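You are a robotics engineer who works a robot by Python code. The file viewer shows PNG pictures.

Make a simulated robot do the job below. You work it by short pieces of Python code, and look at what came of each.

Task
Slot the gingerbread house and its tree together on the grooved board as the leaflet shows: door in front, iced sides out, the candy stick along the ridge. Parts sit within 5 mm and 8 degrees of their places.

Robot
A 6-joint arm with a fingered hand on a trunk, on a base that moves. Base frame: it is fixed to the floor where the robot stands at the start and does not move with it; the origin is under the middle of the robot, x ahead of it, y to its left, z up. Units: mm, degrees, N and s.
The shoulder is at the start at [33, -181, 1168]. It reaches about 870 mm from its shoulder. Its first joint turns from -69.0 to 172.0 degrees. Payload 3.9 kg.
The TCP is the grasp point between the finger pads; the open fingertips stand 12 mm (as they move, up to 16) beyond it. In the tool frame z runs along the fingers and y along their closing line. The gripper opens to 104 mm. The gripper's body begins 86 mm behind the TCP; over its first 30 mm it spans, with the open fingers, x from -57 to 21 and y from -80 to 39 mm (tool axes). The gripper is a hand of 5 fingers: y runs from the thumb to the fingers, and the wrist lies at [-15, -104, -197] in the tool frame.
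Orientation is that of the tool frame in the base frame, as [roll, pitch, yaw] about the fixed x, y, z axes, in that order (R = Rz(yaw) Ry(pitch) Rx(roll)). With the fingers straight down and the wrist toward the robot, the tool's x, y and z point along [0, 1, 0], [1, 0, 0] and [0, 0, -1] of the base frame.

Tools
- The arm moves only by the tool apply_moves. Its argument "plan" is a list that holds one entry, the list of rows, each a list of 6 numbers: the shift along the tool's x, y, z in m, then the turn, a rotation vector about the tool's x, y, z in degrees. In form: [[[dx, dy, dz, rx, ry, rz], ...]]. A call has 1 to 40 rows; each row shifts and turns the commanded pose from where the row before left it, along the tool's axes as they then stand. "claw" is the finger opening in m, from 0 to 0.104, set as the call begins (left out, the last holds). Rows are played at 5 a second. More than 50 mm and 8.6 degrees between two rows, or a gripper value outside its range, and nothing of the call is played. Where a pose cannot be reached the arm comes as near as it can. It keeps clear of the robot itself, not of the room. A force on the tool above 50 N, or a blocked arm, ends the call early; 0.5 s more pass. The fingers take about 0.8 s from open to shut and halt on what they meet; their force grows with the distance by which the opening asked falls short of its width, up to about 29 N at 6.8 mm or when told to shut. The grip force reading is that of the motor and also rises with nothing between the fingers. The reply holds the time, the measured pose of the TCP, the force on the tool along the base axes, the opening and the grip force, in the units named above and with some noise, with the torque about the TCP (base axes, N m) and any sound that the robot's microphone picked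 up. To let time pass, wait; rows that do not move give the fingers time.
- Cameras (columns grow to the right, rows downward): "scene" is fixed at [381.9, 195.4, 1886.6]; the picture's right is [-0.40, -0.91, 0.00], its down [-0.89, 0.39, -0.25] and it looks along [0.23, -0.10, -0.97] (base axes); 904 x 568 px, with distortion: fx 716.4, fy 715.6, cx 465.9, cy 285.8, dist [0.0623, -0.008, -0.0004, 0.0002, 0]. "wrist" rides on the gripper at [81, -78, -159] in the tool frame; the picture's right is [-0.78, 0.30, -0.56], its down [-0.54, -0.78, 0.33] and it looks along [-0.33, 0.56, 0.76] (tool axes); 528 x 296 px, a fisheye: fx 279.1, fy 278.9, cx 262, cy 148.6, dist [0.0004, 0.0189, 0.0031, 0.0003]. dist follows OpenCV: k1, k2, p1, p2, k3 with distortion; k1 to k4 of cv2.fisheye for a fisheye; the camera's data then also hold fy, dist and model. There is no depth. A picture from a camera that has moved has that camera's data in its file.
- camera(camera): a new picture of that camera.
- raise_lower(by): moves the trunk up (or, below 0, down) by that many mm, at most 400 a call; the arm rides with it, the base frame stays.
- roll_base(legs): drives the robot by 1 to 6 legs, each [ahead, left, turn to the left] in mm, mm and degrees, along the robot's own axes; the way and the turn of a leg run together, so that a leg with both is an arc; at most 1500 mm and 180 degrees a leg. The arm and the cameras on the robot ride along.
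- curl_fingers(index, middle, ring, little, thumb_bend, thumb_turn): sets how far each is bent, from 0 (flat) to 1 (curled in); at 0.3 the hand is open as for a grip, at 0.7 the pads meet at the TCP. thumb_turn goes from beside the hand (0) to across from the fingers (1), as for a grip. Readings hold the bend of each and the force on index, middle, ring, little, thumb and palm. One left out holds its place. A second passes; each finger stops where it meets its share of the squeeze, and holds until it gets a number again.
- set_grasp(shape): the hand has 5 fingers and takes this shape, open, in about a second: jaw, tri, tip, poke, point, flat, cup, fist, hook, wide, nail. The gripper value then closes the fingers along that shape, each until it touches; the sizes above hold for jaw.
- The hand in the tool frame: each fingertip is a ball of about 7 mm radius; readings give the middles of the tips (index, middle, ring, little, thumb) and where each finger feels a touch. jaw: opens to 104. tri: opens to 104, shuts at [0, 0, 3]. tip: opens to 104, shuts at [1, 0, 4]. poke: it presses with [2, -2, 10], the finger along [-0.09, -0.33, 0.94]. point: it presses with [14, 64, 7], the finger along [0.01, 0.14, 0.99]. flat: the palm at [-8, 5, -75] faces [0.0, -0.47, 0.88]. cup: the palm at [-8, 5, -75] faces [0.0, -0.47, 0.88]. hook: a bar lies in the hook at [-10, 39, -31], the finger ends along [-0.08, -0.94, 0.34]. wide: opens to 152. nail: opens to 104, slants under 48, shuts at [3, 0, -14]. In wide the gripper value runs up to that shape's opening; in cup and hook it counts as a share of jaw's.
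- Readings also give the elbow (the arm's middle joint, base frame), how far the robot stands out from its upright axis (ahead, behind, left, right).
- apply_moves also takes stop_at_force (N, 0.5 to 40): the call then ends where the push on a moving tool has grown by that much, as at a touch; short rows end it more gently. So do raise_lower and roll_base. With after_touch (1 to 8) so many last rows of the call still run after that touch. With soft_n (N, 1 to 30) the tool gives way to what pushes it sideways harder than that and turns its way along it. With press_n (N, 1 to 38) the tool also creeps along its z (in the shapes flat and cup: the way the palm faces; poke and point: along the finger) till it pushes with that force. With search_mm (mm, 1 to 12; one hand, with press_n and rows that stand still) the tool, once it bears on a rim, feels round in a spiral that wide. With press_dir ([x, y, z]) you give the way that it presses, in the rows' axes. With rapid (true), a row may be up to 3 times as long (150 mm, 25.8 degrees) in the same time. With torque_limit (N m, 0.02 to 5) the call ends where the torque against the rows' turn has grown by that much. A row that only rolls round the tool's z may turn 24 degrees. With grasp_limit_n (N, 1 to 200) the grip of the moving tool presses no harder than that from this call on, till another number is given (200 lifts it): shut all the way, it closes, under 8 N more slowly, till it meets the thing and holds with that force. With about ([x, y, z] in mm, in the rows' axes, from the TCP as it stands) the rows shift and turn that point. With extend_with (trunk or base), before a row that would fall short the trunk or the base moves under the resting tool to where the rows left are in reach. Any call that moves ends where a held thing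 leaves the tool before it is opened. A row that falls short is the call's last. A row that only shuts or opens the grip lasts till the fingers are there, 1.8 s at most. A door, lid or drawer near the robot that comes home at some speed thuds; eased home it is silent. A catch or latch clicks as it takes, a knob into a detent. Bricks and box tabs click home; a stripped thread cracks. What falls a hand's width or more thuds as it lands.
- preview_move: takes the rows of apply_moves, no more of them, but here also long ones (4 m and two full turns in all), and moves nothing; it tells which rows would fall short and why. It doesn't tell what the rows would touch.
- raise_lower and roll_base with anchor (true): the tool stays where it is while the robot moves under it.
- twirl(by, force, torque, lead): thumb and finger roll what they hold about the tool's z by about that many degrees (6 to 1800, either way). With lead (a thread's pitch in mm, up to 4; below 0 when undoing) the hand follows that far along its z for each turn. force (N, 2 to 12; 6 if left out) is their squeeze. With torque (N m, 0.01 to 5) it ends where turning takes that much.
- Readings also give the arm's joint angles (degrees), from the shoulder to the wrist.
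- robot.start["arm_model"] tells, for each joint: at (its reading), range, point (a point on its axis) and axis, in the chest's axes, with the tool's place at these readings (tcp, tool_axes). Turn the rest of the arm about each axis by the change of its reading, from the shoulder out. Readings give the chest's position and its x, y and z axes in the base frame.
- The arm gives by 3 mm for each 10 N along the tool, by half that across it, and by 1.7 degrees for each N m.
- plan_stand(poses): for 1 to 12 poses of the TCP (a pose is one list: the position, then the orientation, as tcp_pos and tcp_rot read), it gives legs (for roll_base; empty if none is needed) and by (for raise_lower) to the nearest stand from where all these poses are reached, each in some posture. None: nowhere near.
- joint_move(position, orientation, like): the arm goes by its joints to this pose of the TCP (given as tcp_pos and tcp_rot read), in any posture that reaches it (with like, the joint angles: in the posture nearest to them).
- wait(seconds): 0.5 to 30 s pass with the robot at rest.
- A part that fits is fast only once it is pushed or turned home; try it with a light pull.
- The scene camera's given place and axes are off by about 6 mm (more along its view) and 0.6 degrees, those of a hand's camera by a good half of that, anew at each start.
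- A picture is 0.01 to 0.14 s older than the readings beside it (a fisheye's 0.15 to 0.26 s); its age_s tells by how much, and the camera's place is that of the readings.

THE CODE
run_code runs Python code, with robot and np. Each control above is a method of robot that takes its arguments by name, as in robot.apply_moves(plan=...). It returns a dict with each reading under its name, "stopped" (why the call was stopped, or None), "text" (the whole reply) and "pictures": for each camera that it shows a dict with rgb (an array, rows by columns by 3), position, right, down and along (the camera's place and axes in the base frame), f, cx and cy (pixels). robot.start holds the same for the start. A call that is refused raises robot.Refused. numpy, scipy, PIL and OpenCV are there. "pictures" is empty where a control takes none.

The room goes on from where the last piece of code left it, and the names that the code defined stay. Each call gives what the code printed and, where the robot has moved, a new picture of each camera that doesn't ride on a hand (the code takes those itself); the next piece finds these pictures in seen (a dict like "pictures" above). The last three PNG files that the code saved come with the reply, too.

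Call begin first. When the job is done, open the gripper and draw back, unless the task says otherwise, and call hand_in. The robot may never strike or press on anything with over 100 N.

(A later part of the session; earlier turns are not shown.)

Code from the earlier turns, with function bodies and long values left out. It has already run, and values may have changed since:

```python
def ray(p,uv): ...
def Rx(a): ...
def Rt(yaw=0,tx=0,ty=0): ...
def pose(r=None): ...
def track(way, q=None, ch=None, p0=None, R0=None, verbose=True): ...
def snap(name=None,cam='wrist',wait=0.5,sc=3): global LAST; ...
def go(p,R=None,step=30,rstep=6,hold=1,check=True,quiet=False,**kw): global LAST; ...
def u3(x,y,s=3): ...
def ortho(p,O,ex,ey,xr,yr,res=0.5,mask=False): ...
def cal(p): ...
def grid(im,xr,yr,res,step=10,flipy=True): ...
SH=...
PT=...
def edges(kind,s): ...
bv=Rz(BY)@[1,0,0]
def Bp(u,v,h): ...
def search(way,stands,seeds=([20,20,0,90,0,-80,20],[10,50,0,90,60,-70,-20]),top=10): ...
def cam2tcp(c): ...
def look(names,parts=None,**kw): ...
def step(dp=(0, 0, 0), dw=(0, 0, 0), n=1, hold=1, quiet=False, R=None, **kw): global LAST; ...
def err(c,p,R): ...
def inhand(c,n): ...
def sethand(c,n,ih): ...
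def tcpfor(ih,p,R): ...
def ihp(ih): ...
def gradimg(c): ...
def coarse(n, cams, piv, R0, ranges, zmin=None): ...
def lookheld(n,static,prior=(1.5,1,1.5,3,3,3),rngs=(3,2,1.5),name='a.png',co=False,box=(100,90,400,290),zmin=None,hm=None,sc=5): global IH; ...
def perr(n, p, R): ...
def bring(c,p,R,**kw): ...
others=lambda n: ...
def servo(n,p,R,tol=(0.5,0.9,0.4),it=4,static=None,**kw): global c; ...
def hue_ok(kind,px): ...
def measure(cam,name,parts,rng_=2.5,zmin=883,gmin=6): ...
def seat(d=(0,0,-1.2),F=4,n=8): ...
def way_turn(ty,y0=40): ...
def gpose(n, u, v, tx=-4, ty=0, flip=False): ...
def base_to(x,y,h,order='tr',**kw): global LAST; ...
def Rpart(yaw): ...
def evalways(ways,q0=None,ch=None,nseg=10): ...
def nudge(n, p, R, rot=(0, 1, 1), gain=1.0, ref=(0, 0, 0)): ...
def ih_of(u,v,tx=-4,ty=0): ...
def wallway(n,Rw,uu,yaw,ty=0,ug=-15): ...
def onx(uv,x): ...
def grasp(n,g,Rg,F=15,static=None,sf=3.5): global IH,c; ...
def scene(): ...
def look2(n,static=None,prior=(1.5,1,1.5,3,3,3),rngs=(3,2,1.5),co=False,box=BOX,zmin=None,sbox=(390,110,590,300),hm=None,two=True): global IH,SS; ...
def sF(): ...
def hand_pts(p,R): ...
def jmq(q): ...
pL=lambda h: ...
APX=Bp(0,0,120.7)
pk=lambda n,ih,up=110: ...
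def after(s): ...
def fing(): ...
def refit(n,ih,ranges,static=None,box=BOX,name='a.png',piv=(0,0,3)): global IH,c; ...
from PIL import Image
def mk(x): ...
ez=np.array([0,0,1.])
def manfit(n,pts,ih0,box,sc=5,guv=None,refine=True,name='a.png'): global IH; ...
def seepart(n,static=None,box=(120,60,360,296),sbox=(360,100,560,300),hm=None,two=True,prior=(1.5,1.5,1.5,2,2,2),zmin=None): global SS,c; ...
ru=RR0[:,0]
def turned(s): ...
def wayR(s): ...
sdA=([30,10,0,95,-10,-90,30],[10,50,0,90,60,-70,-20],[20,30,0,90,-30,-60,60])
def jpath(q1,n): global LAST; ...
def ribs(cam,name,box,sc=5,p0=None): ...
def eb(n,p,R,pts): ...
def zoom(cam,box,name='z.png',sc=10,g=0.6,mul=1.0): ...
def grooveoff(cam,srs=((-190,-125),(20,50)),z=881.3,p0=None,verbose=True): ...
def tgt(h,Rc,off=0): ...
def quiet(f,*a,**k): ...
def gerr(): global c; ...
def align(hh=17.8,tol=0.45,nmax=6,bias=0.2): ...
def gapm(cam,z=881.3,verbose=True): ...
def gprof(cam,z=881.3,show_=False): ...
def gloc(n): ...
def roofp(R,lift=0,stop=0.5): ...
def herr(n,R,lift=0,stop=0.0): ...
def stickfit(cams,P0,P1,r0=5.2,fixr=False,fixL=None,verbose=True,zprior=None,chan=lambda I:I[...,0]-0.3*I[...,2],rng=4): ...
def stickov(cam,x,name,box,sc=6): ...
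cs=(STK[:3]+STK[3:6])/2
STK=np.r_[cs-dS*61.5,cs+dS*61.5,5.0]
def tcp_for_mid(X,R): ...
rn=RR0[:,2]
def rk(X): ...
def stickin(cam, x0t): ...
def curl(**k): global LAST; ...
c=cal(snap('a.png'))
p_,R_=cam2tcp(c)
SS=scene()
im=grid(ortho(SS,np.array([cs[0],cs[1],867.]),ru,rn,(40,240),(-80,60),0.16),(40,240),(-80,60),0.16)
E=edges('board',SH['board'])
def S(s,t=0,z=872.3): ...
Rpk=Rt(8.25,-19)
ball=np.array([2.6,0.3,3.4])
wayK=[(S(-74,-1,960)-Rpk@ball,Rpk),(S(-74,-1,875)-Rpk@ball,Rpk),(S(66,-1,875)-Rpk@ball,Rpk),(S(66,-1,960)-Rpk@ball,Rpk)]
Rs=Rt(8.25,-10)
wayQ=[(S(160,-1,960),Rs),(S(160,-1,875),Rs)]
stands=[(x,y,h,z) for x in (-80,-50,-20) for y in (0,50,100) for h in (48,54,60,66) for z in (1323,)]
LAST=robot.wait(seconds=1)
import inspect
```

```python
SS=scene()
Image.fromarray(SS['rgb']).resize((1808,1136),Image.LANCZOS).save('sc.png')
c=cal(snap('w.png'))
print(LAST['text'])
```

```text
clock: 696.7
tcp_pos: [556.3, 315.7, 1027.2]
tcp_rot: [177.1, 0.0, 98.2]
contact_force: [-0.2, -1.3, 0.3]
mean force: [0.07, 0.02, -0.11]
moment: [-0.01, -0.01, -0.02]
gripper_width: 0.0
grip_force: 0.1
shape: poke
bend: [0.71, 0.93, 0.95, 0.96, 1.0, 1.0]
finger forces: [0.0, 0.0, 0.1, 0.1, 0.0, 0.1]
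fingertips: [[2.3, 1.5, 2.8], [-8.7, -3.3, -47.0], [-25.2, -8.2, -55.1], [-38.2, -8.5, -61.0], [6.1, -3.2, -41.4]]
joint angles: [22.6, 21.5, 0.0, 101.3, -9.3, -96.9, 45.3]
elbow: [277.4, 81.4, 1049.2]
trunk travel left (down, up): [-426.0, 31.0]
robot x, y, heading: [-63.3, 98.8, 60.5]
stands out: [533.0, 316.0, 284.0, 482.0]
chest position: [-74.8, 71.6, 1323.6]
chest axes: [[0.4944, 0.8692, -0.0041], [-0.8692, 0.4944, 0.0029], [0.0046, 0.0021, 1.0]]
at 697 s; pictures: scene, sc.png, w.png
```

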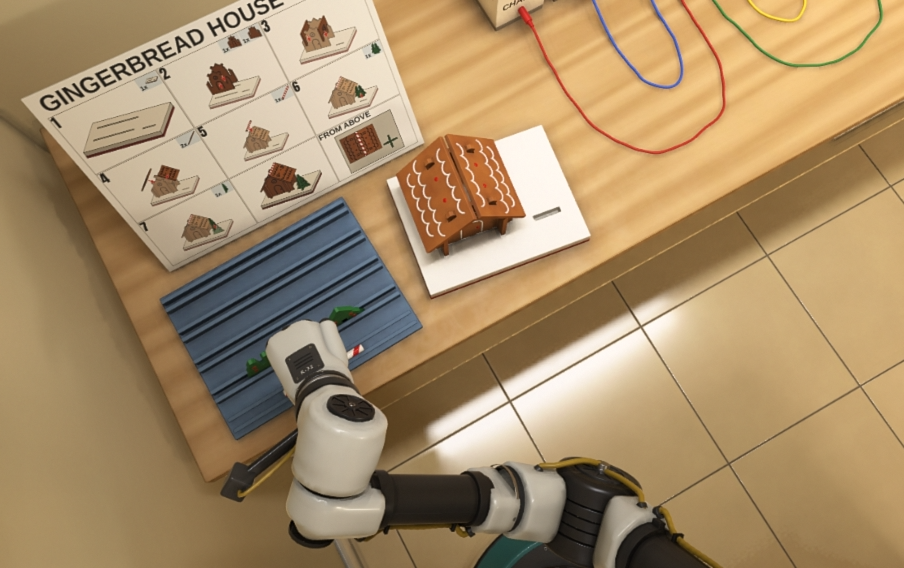

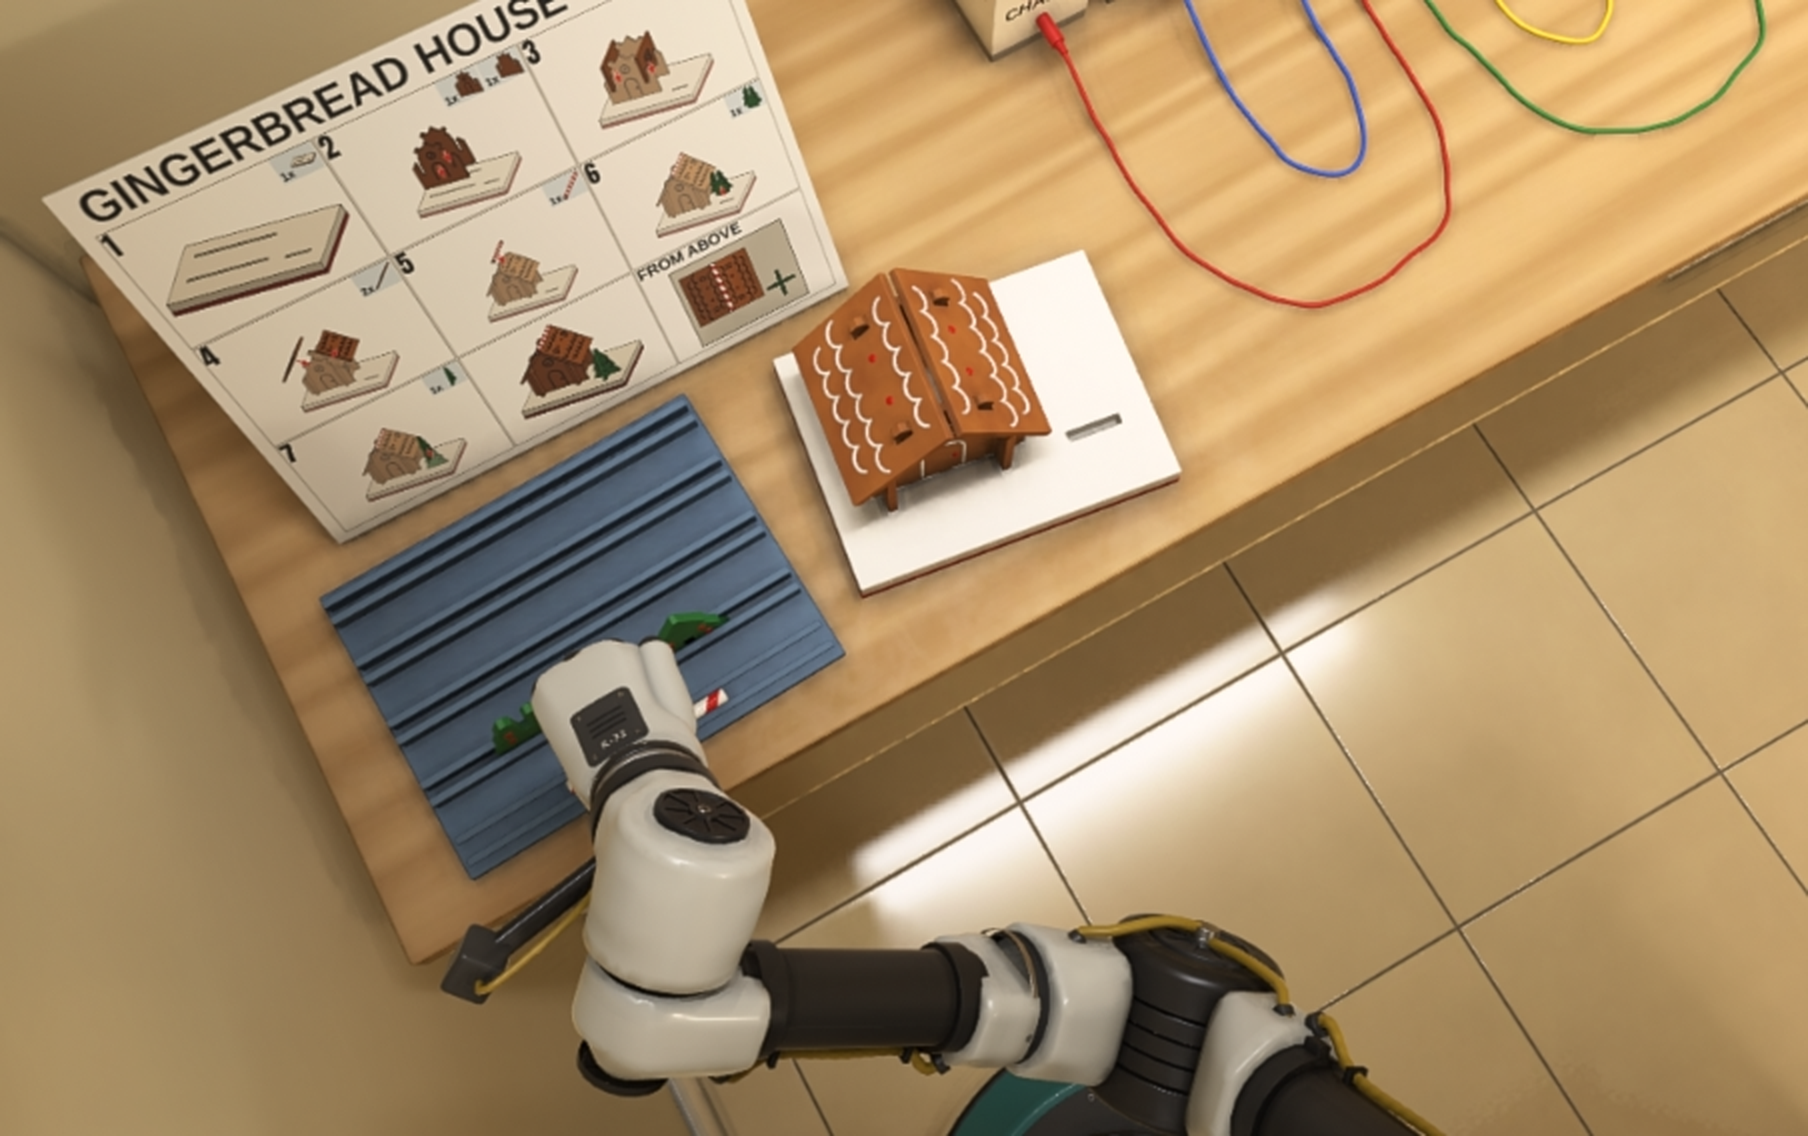

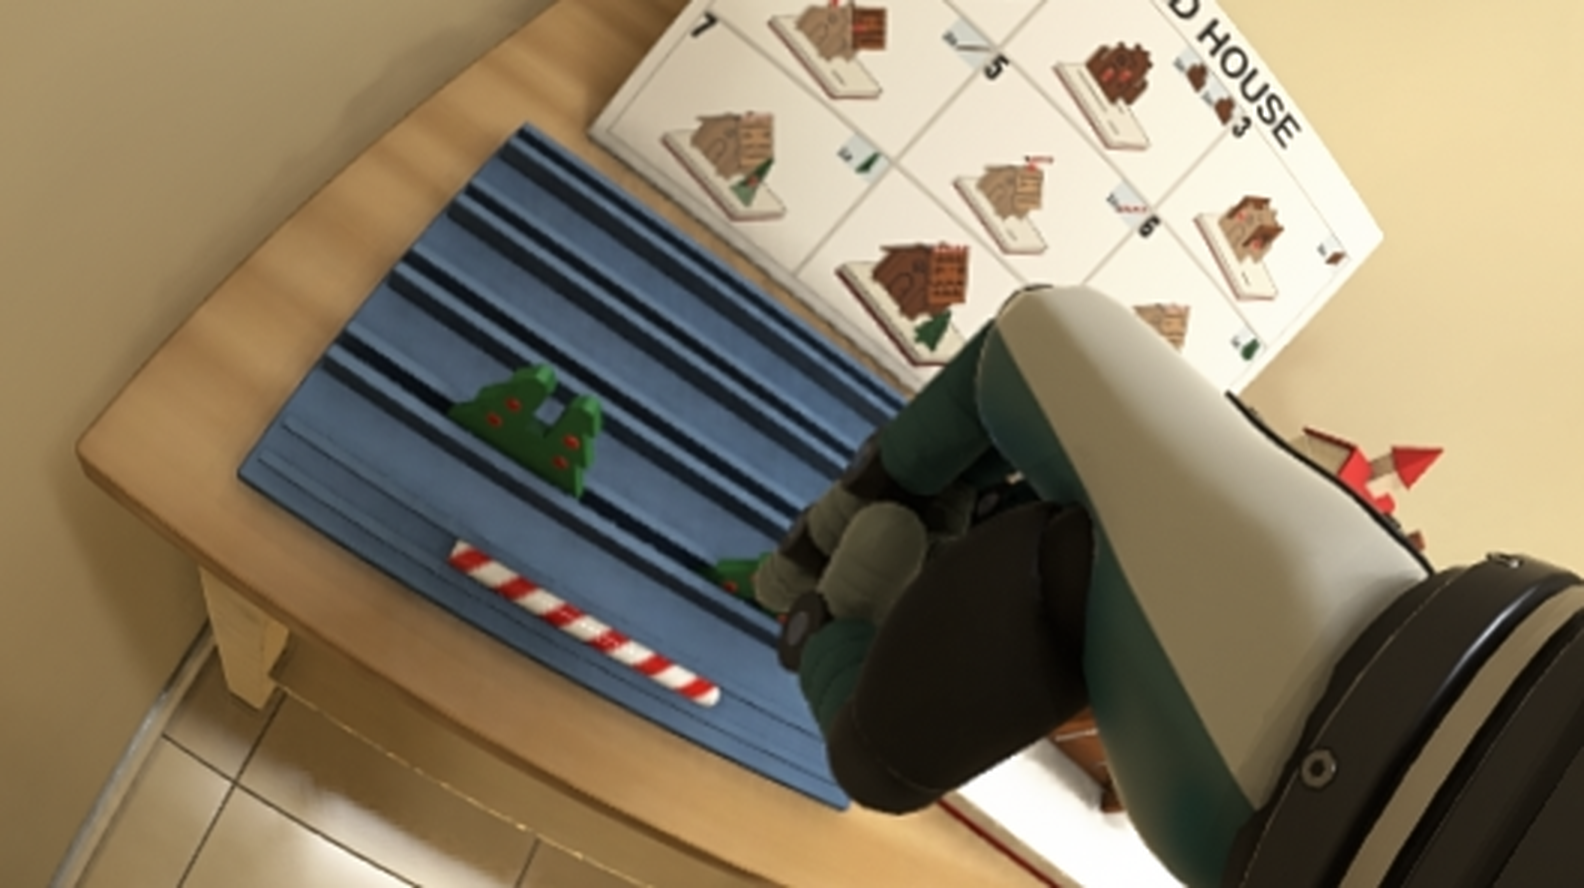

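```python
go(wayK[0][0],Rpk)
c=cal(snap('w.png'))
x=stickfit([c],STK[:3],STK[3:6],r0=5.0,fixr=True,zprior=872.0)
print(rk(x[:3]),rk(x[3:6]))
go(S(-76,-1,890)-Rpk@ball,Rpk,step=15,stop_at_force=4)
c=cal(snap('w2.png'));fing()
```

```text
{'clock': 698.2, 'stopped': None, 'tcp_pos': [566.0, 390.2, 963.1], 'tcp_rot': [161.1, 0.0, 98.1], 'contact_force': [0.2, 0.0, -0.1], 'gripper_width': 0.0, 'grip_force': 0.0, 'joint angles': [22.2, 7.9, 0.0, 81.8, -36.6, -68.2, 54.4]}
stick [570.45 380.05 871.99] [588.08 258.32 871.99] r 4.79 n [80] med 0.20
[-61.5   1.  872. ] [ 61.5   0.9 872. ]
{'clock': 701.9, 'stopped': None, 'tcp_pos': [567.1, 390.4, 893.7], 'tcp_rot': [161.1, 0.1, 98.0], 'contact_force': [0.0, -0.6, -0.4], 'gripper_width': 0.0, 'grip_force': 0.1, 'joint angles': [20.5, 7.4, 0.0, 70.6, -41.2, -58.4, 63.8]}
[[2.3, 1.5, 2.8], [-8.7, -3.3, -47.0], [-25.2, -8.2, -55.1], [-38.2, -8.5, -61.0], [6.1, -3.2, -41.4]] [0.0, 0.0, 0.0, 0.0, 0.1, 0.1] None 0.0
at 702 s; pictures: scene, w.png, w2.png
```

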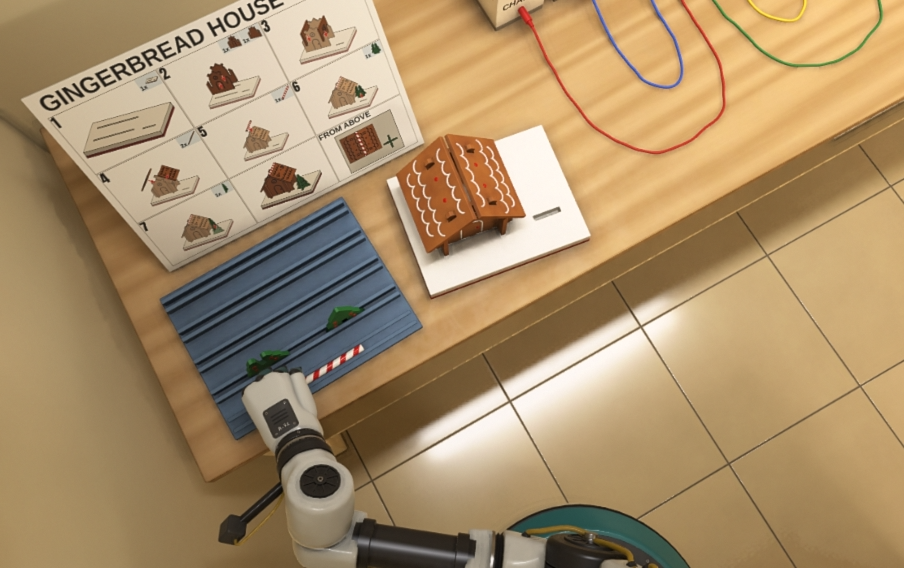

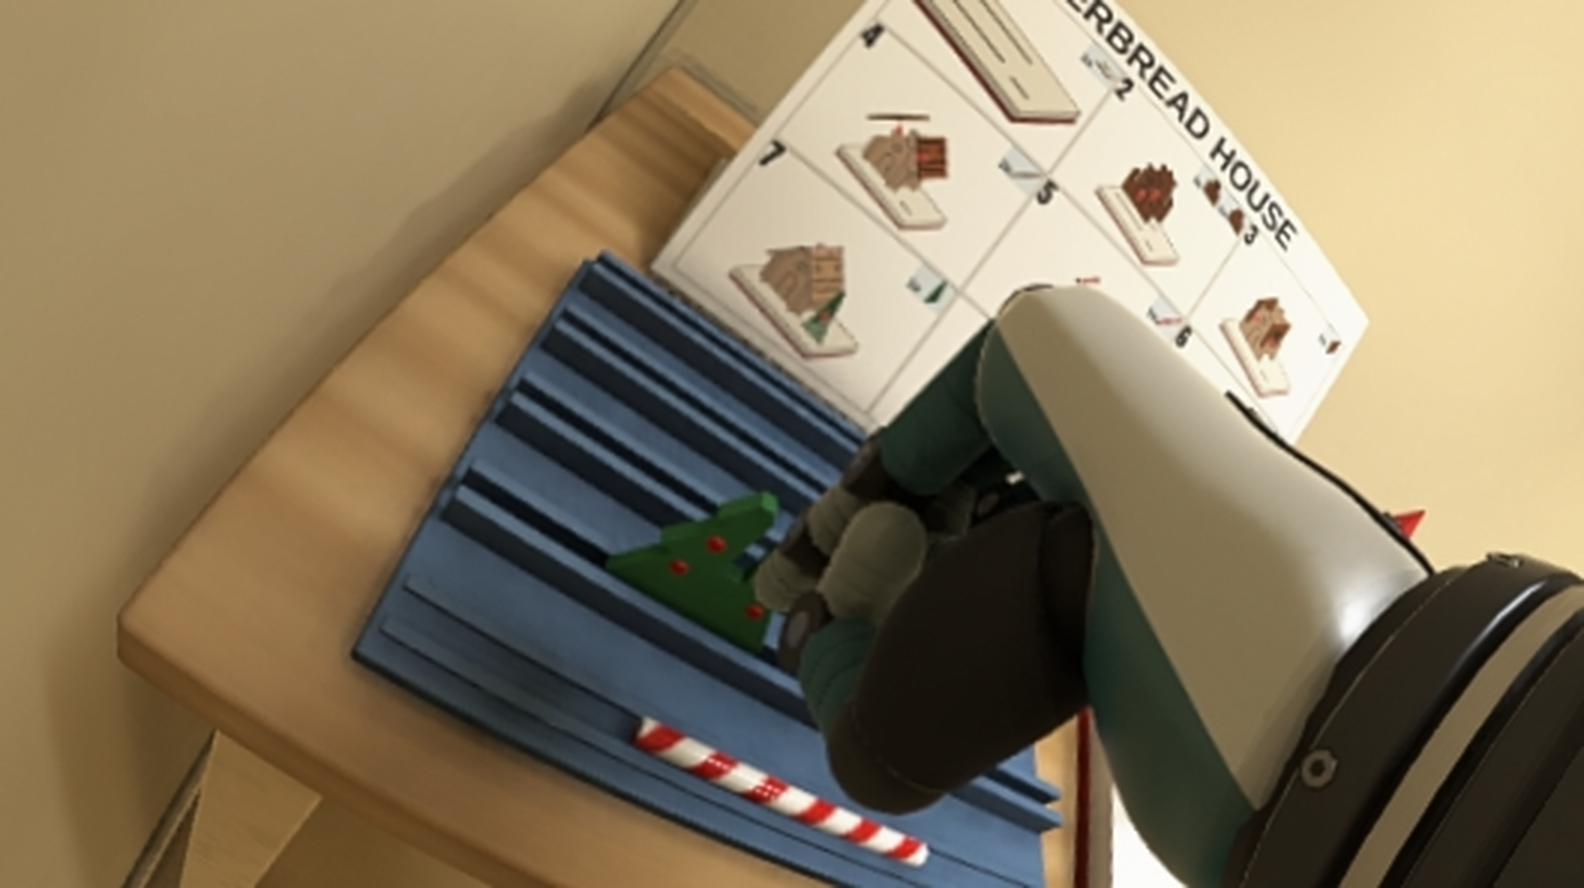

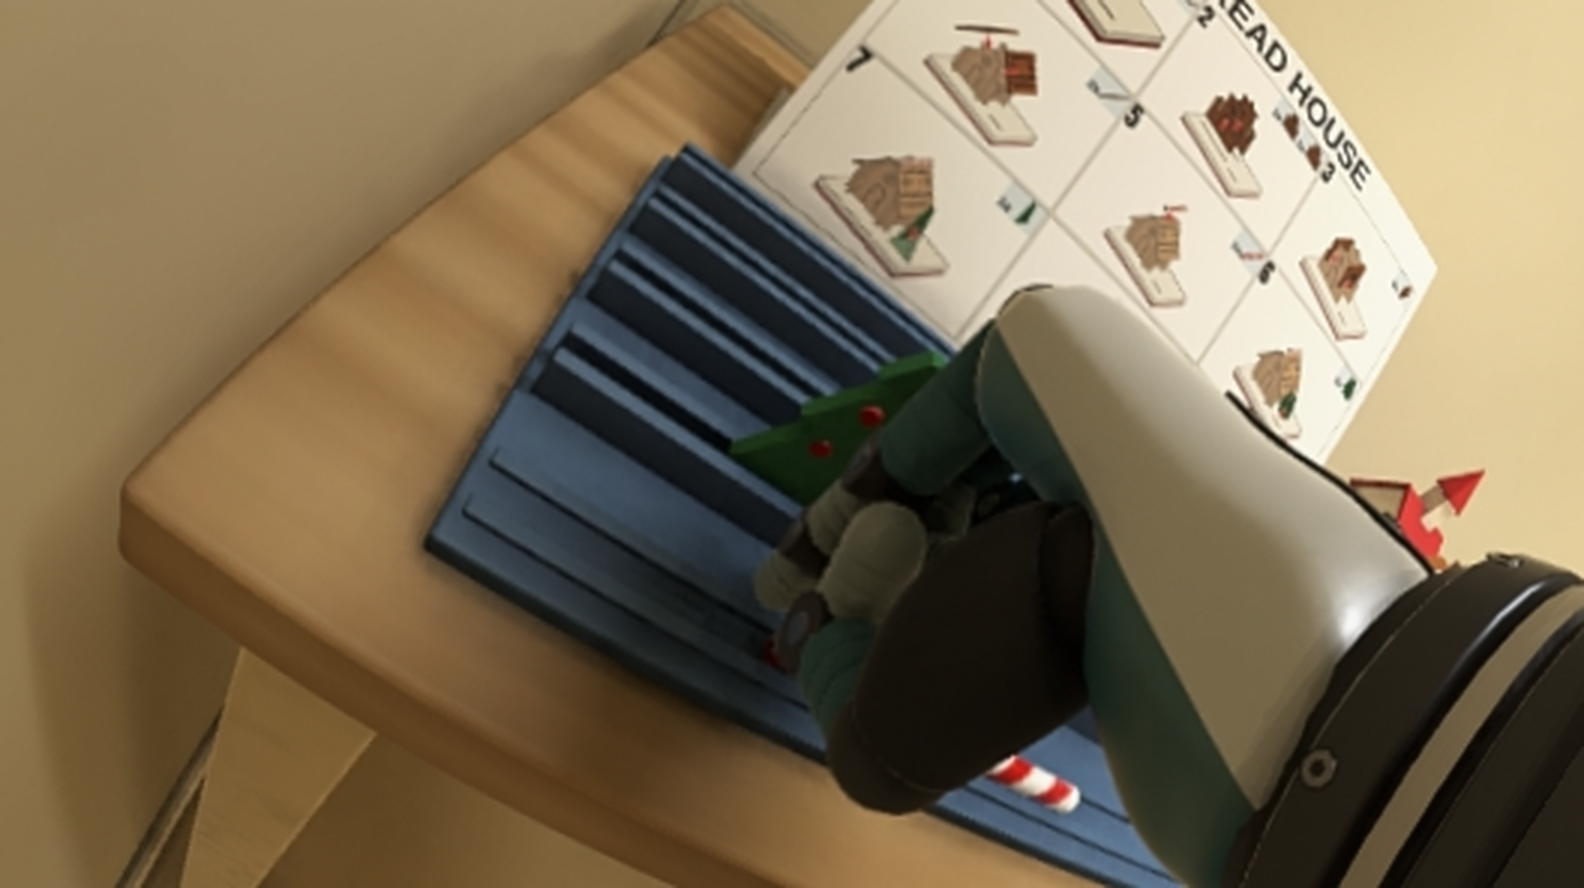

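```python
def ballpos():
    p,R=pose();return rk(p+R@ball)
print(ballpos())
tgt=S(-76,-1,880)-Rpk@ball
go(tgt,Rpk,step=5,stop_at_force=2,quiet=True);print(ballpos())
r=step((0,0,-9),n=12,stop_at_force=1.5);print(ballpos());fing()
r=robot.wait(seconds=0.5);LAST=r;print(r['mean force'],ballpos())
```

```text
[-75.    1.5 890.9]
[-74.3   1.6 880.9]
{'stopped': "stopped in row 6: the force on the tool changed by as much as was asked; the commanded pose now lies on the row's line, as far along as the tool got", 'tcp_pos': [568.2, 391.9, 880.5], 'tcp_rot': [160.6, 0.0, 98.6], 'contact_force': [-0.3, 0.9, 0.7], 'mean force': None, 'gripper_width': 0.0, 'grip_force': 0.1}
[-76.2   0.1 877.4]
[[2.3, 1.5, 2.8], [-8.7, -3.3, -47.0], [-25.2, -8.2, -55.1], [-38.2, -8.5, -61.0], [6.1, -3.2, -41.4]] [0.4, 0.0, 0.0, 0.0, 0.0, 0.1] [[4.8, 2.7, 10.8], None, None, None, None] 0.1
[-0.33, 0.5, 0.61] [-76.1   0.  877.5]
at 706 s; pictures: scene
```

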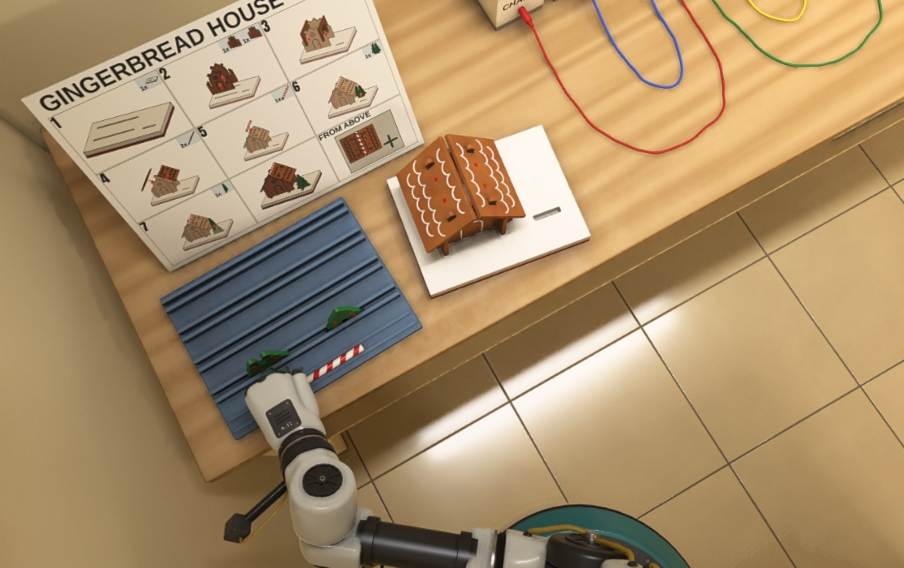

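```python
def pushto(s,t=-1.2,z=877.3,F=2.0,st=4):
    r=go(S(s,t,z)-Rpk@ball,Rpk,step=st,stop_at_force=F,quiet=True)
    print('ball',ballpos(),r['contact_force'],r['finger forces'],r.get('touch'),r['stopped'])
    return r
pushto(-73,-1.5,877.6)
pushto(-40,-1.5,877.4)
c=cal(snap('w.png'))
SS=scene();zoom(SS,(280,290,460,410),'z.png',sc=7)
```

```text
ball [-71.5   0.6 876.8] [-0.3, 1.0, 2.0] [2.0, 0.0, 0.0, 0.0, 0.0, 0.0] [[4.3, 5.2, 11.5], None, None, None, None] None
ball [-41.3   3.3 877.7] [0.2, 1.2, 0.4] [0.0, 0.0, 0.0, 0.0, 0.0, 0.0] None None
at 709 s; pictures: scene, w.png, z.png
```

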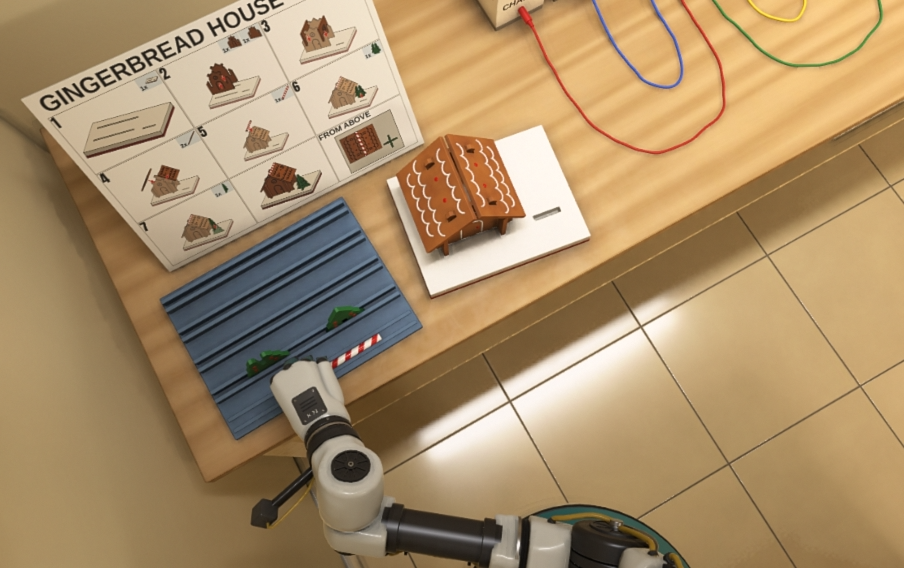

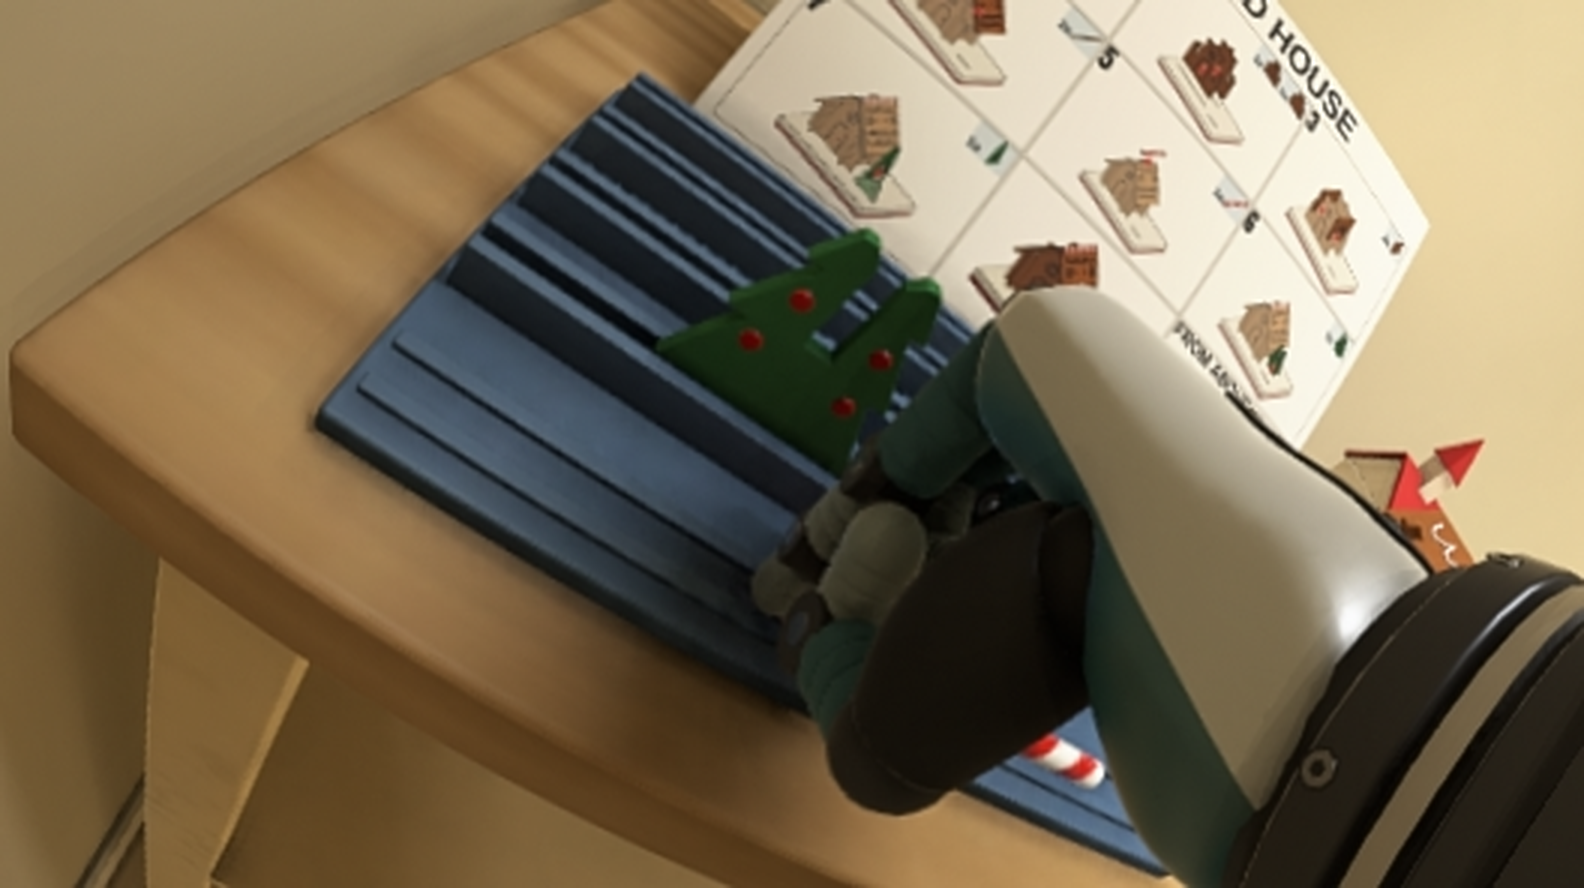

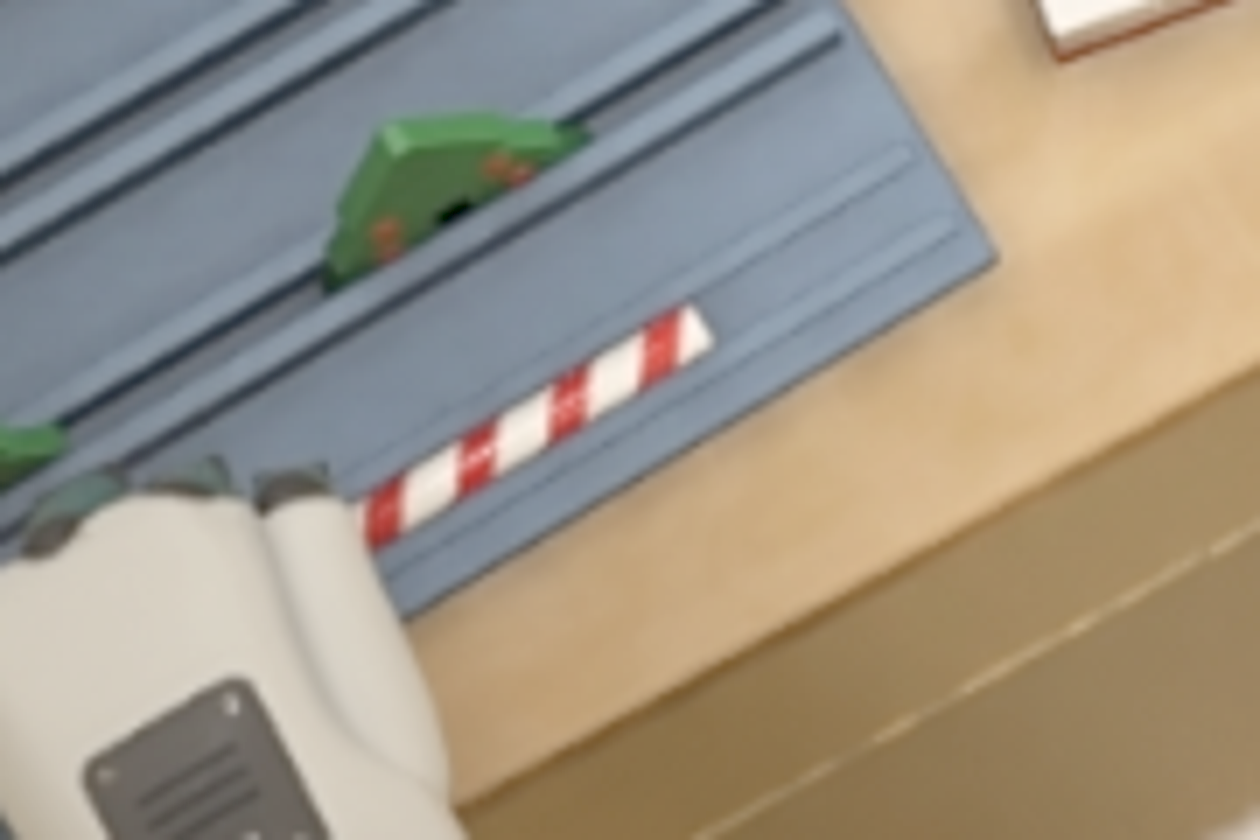

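```python
def endS(cam,uv,z=872):
    d=ray(cam,uv);
    return d
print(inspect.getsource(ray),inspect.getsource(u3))
pushto(0,-1.5,877.6)
pushto(40,-1.5,877.6)
SS=scene();zoom(SS,(300,270,480,390),'z.png',sc=7)
```

```text
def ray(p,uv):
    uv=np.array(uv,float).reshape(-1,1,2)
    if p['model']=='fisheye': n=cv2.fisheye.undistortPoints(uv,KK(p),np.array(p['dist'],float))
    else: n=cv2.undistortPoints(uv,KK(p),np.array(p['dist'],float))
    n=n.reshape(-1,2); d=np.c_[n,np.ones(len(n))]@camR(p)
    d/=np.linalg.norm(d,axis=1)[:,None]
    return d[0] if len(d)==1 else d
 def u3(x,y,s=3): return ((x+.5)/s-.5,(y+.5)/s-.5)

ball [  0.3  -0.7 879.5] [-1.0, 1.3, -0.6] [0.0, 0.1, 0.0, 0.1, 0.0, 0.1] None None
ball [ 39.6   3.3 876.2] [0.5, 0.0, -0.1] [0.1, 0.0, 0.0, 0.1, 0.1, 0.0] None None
at 715 s; pictures: scene, z.png
```

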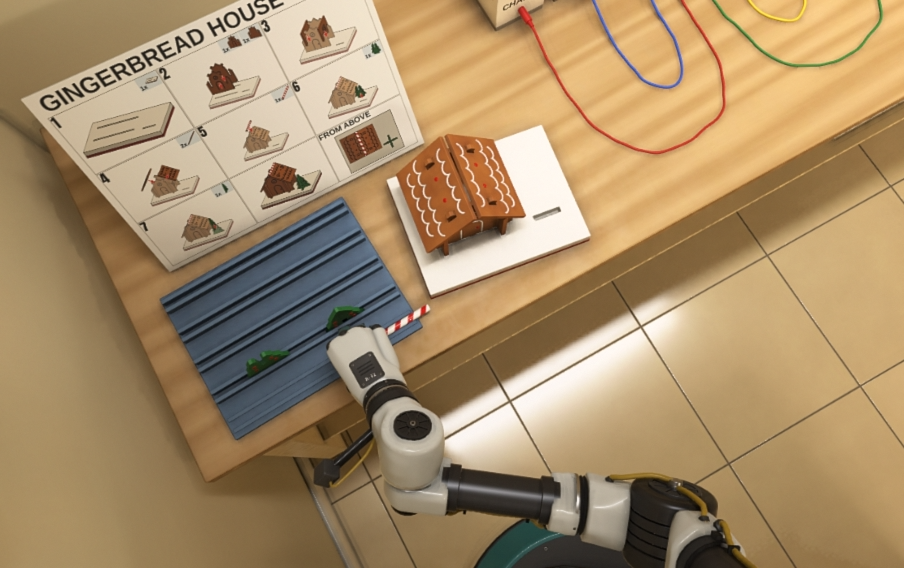

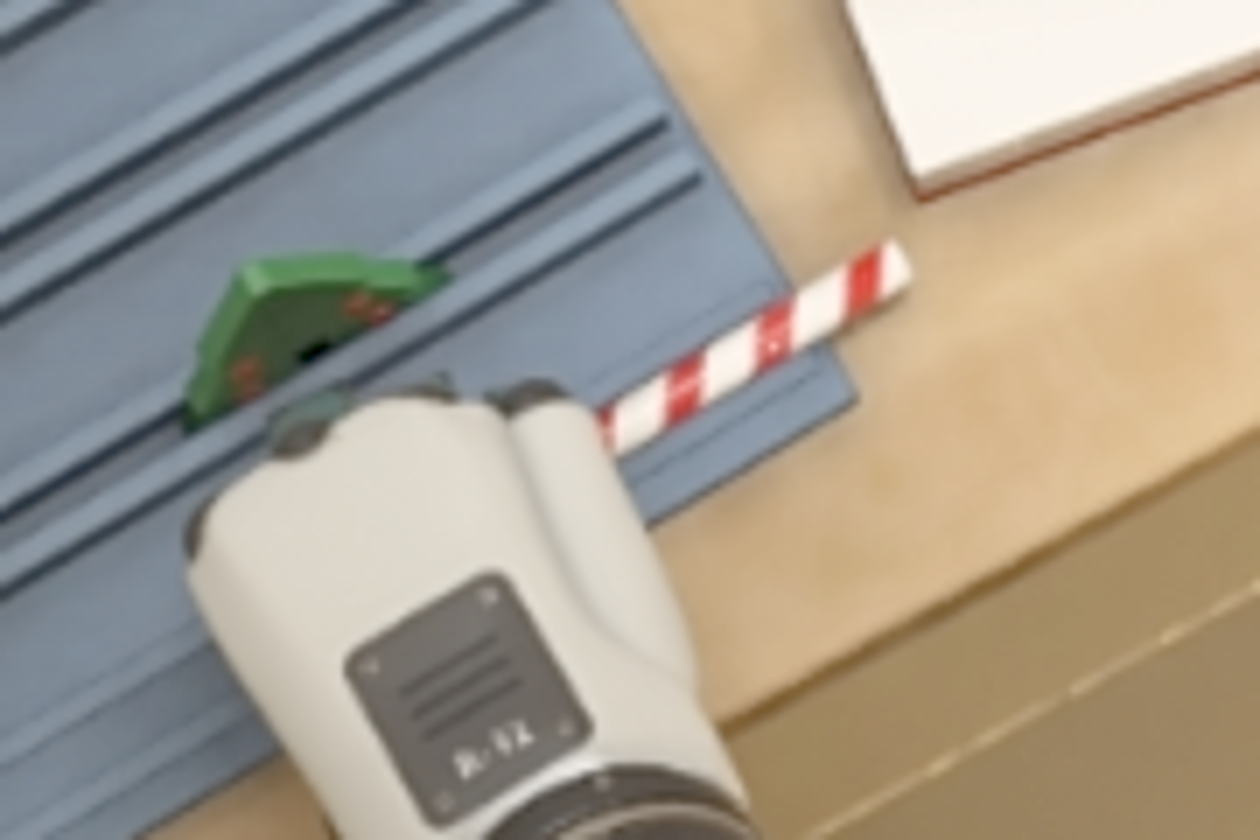

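```python
def onz(cam,uv,z):
    d=ray(cam,uv);return cam['position']+d*(z-cam['position'][2])/d[2]
def zp(x,y,box,sc): return ((x+.5)/sc-.5+box[0],(y+.5)/sc-.5+box[1])
box=(300,270,480,390)
print('end',rk(onz(SS,zp(903,260,box,7),872)))
print('rack corner',rk(onz(SS,zp(858,398,box,7),867)),'edge',rk(onz(SS,zp(700,140,box,7),867)))
print('board corner top',rk(onz(SS,zp(917,180,box,7),883.3)),'bottom',rk(onz(SS,zp(920,201,box,7),861)))
print('table edge',rk(onz(SS,zp(1250,440,box,7),861)),rk(onz(SS,zp(730,718,box,7),861)))
```

```text
end [171.7   2.5 872. ]
rack corner [149.2  21.4 867. ] edge [149.4 -42.5 867. ]
board corner top [181.9  -8.  883.3] bottom [181.9  -8.7 861. ]
table edge [213.5  70.2 861. ] [ 93.6  63.1 861. ]
at 715 s; pictures: none, as the robot has not moved
```

```python
pushto(64,-1.0,877.8,st=3)
SS=scene();zoom(SS,(300,270,480,390),'z.png',sc=7)
step(-ru*3,n=1,quiet=True);step((0,0,60),n=5)
c=cal(snap('w.png'))
SS=scene();zoom(SS,(300,270,480,390),'z2.png',sc=7)
```

```text
ball [ 63.3  -1.7 878.5] [-0.5, -0.6, -0.9] [0.0, 0.0, 0.1, 0.0, 0.1, 0.0] None None
{'stopped': None, 'tcp_pos': [587.6, 256.9, 942.3], 'tcp_rot': [160.7, 0.0, 98.1], 'contact_force': [-0.5, -0.6, -0.4], 'mean force': None, 'gripper_width': 0.0, 'grip_force': 0.0}
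at 721 s; pictures: scene, z.png, w.png, z2.png
```

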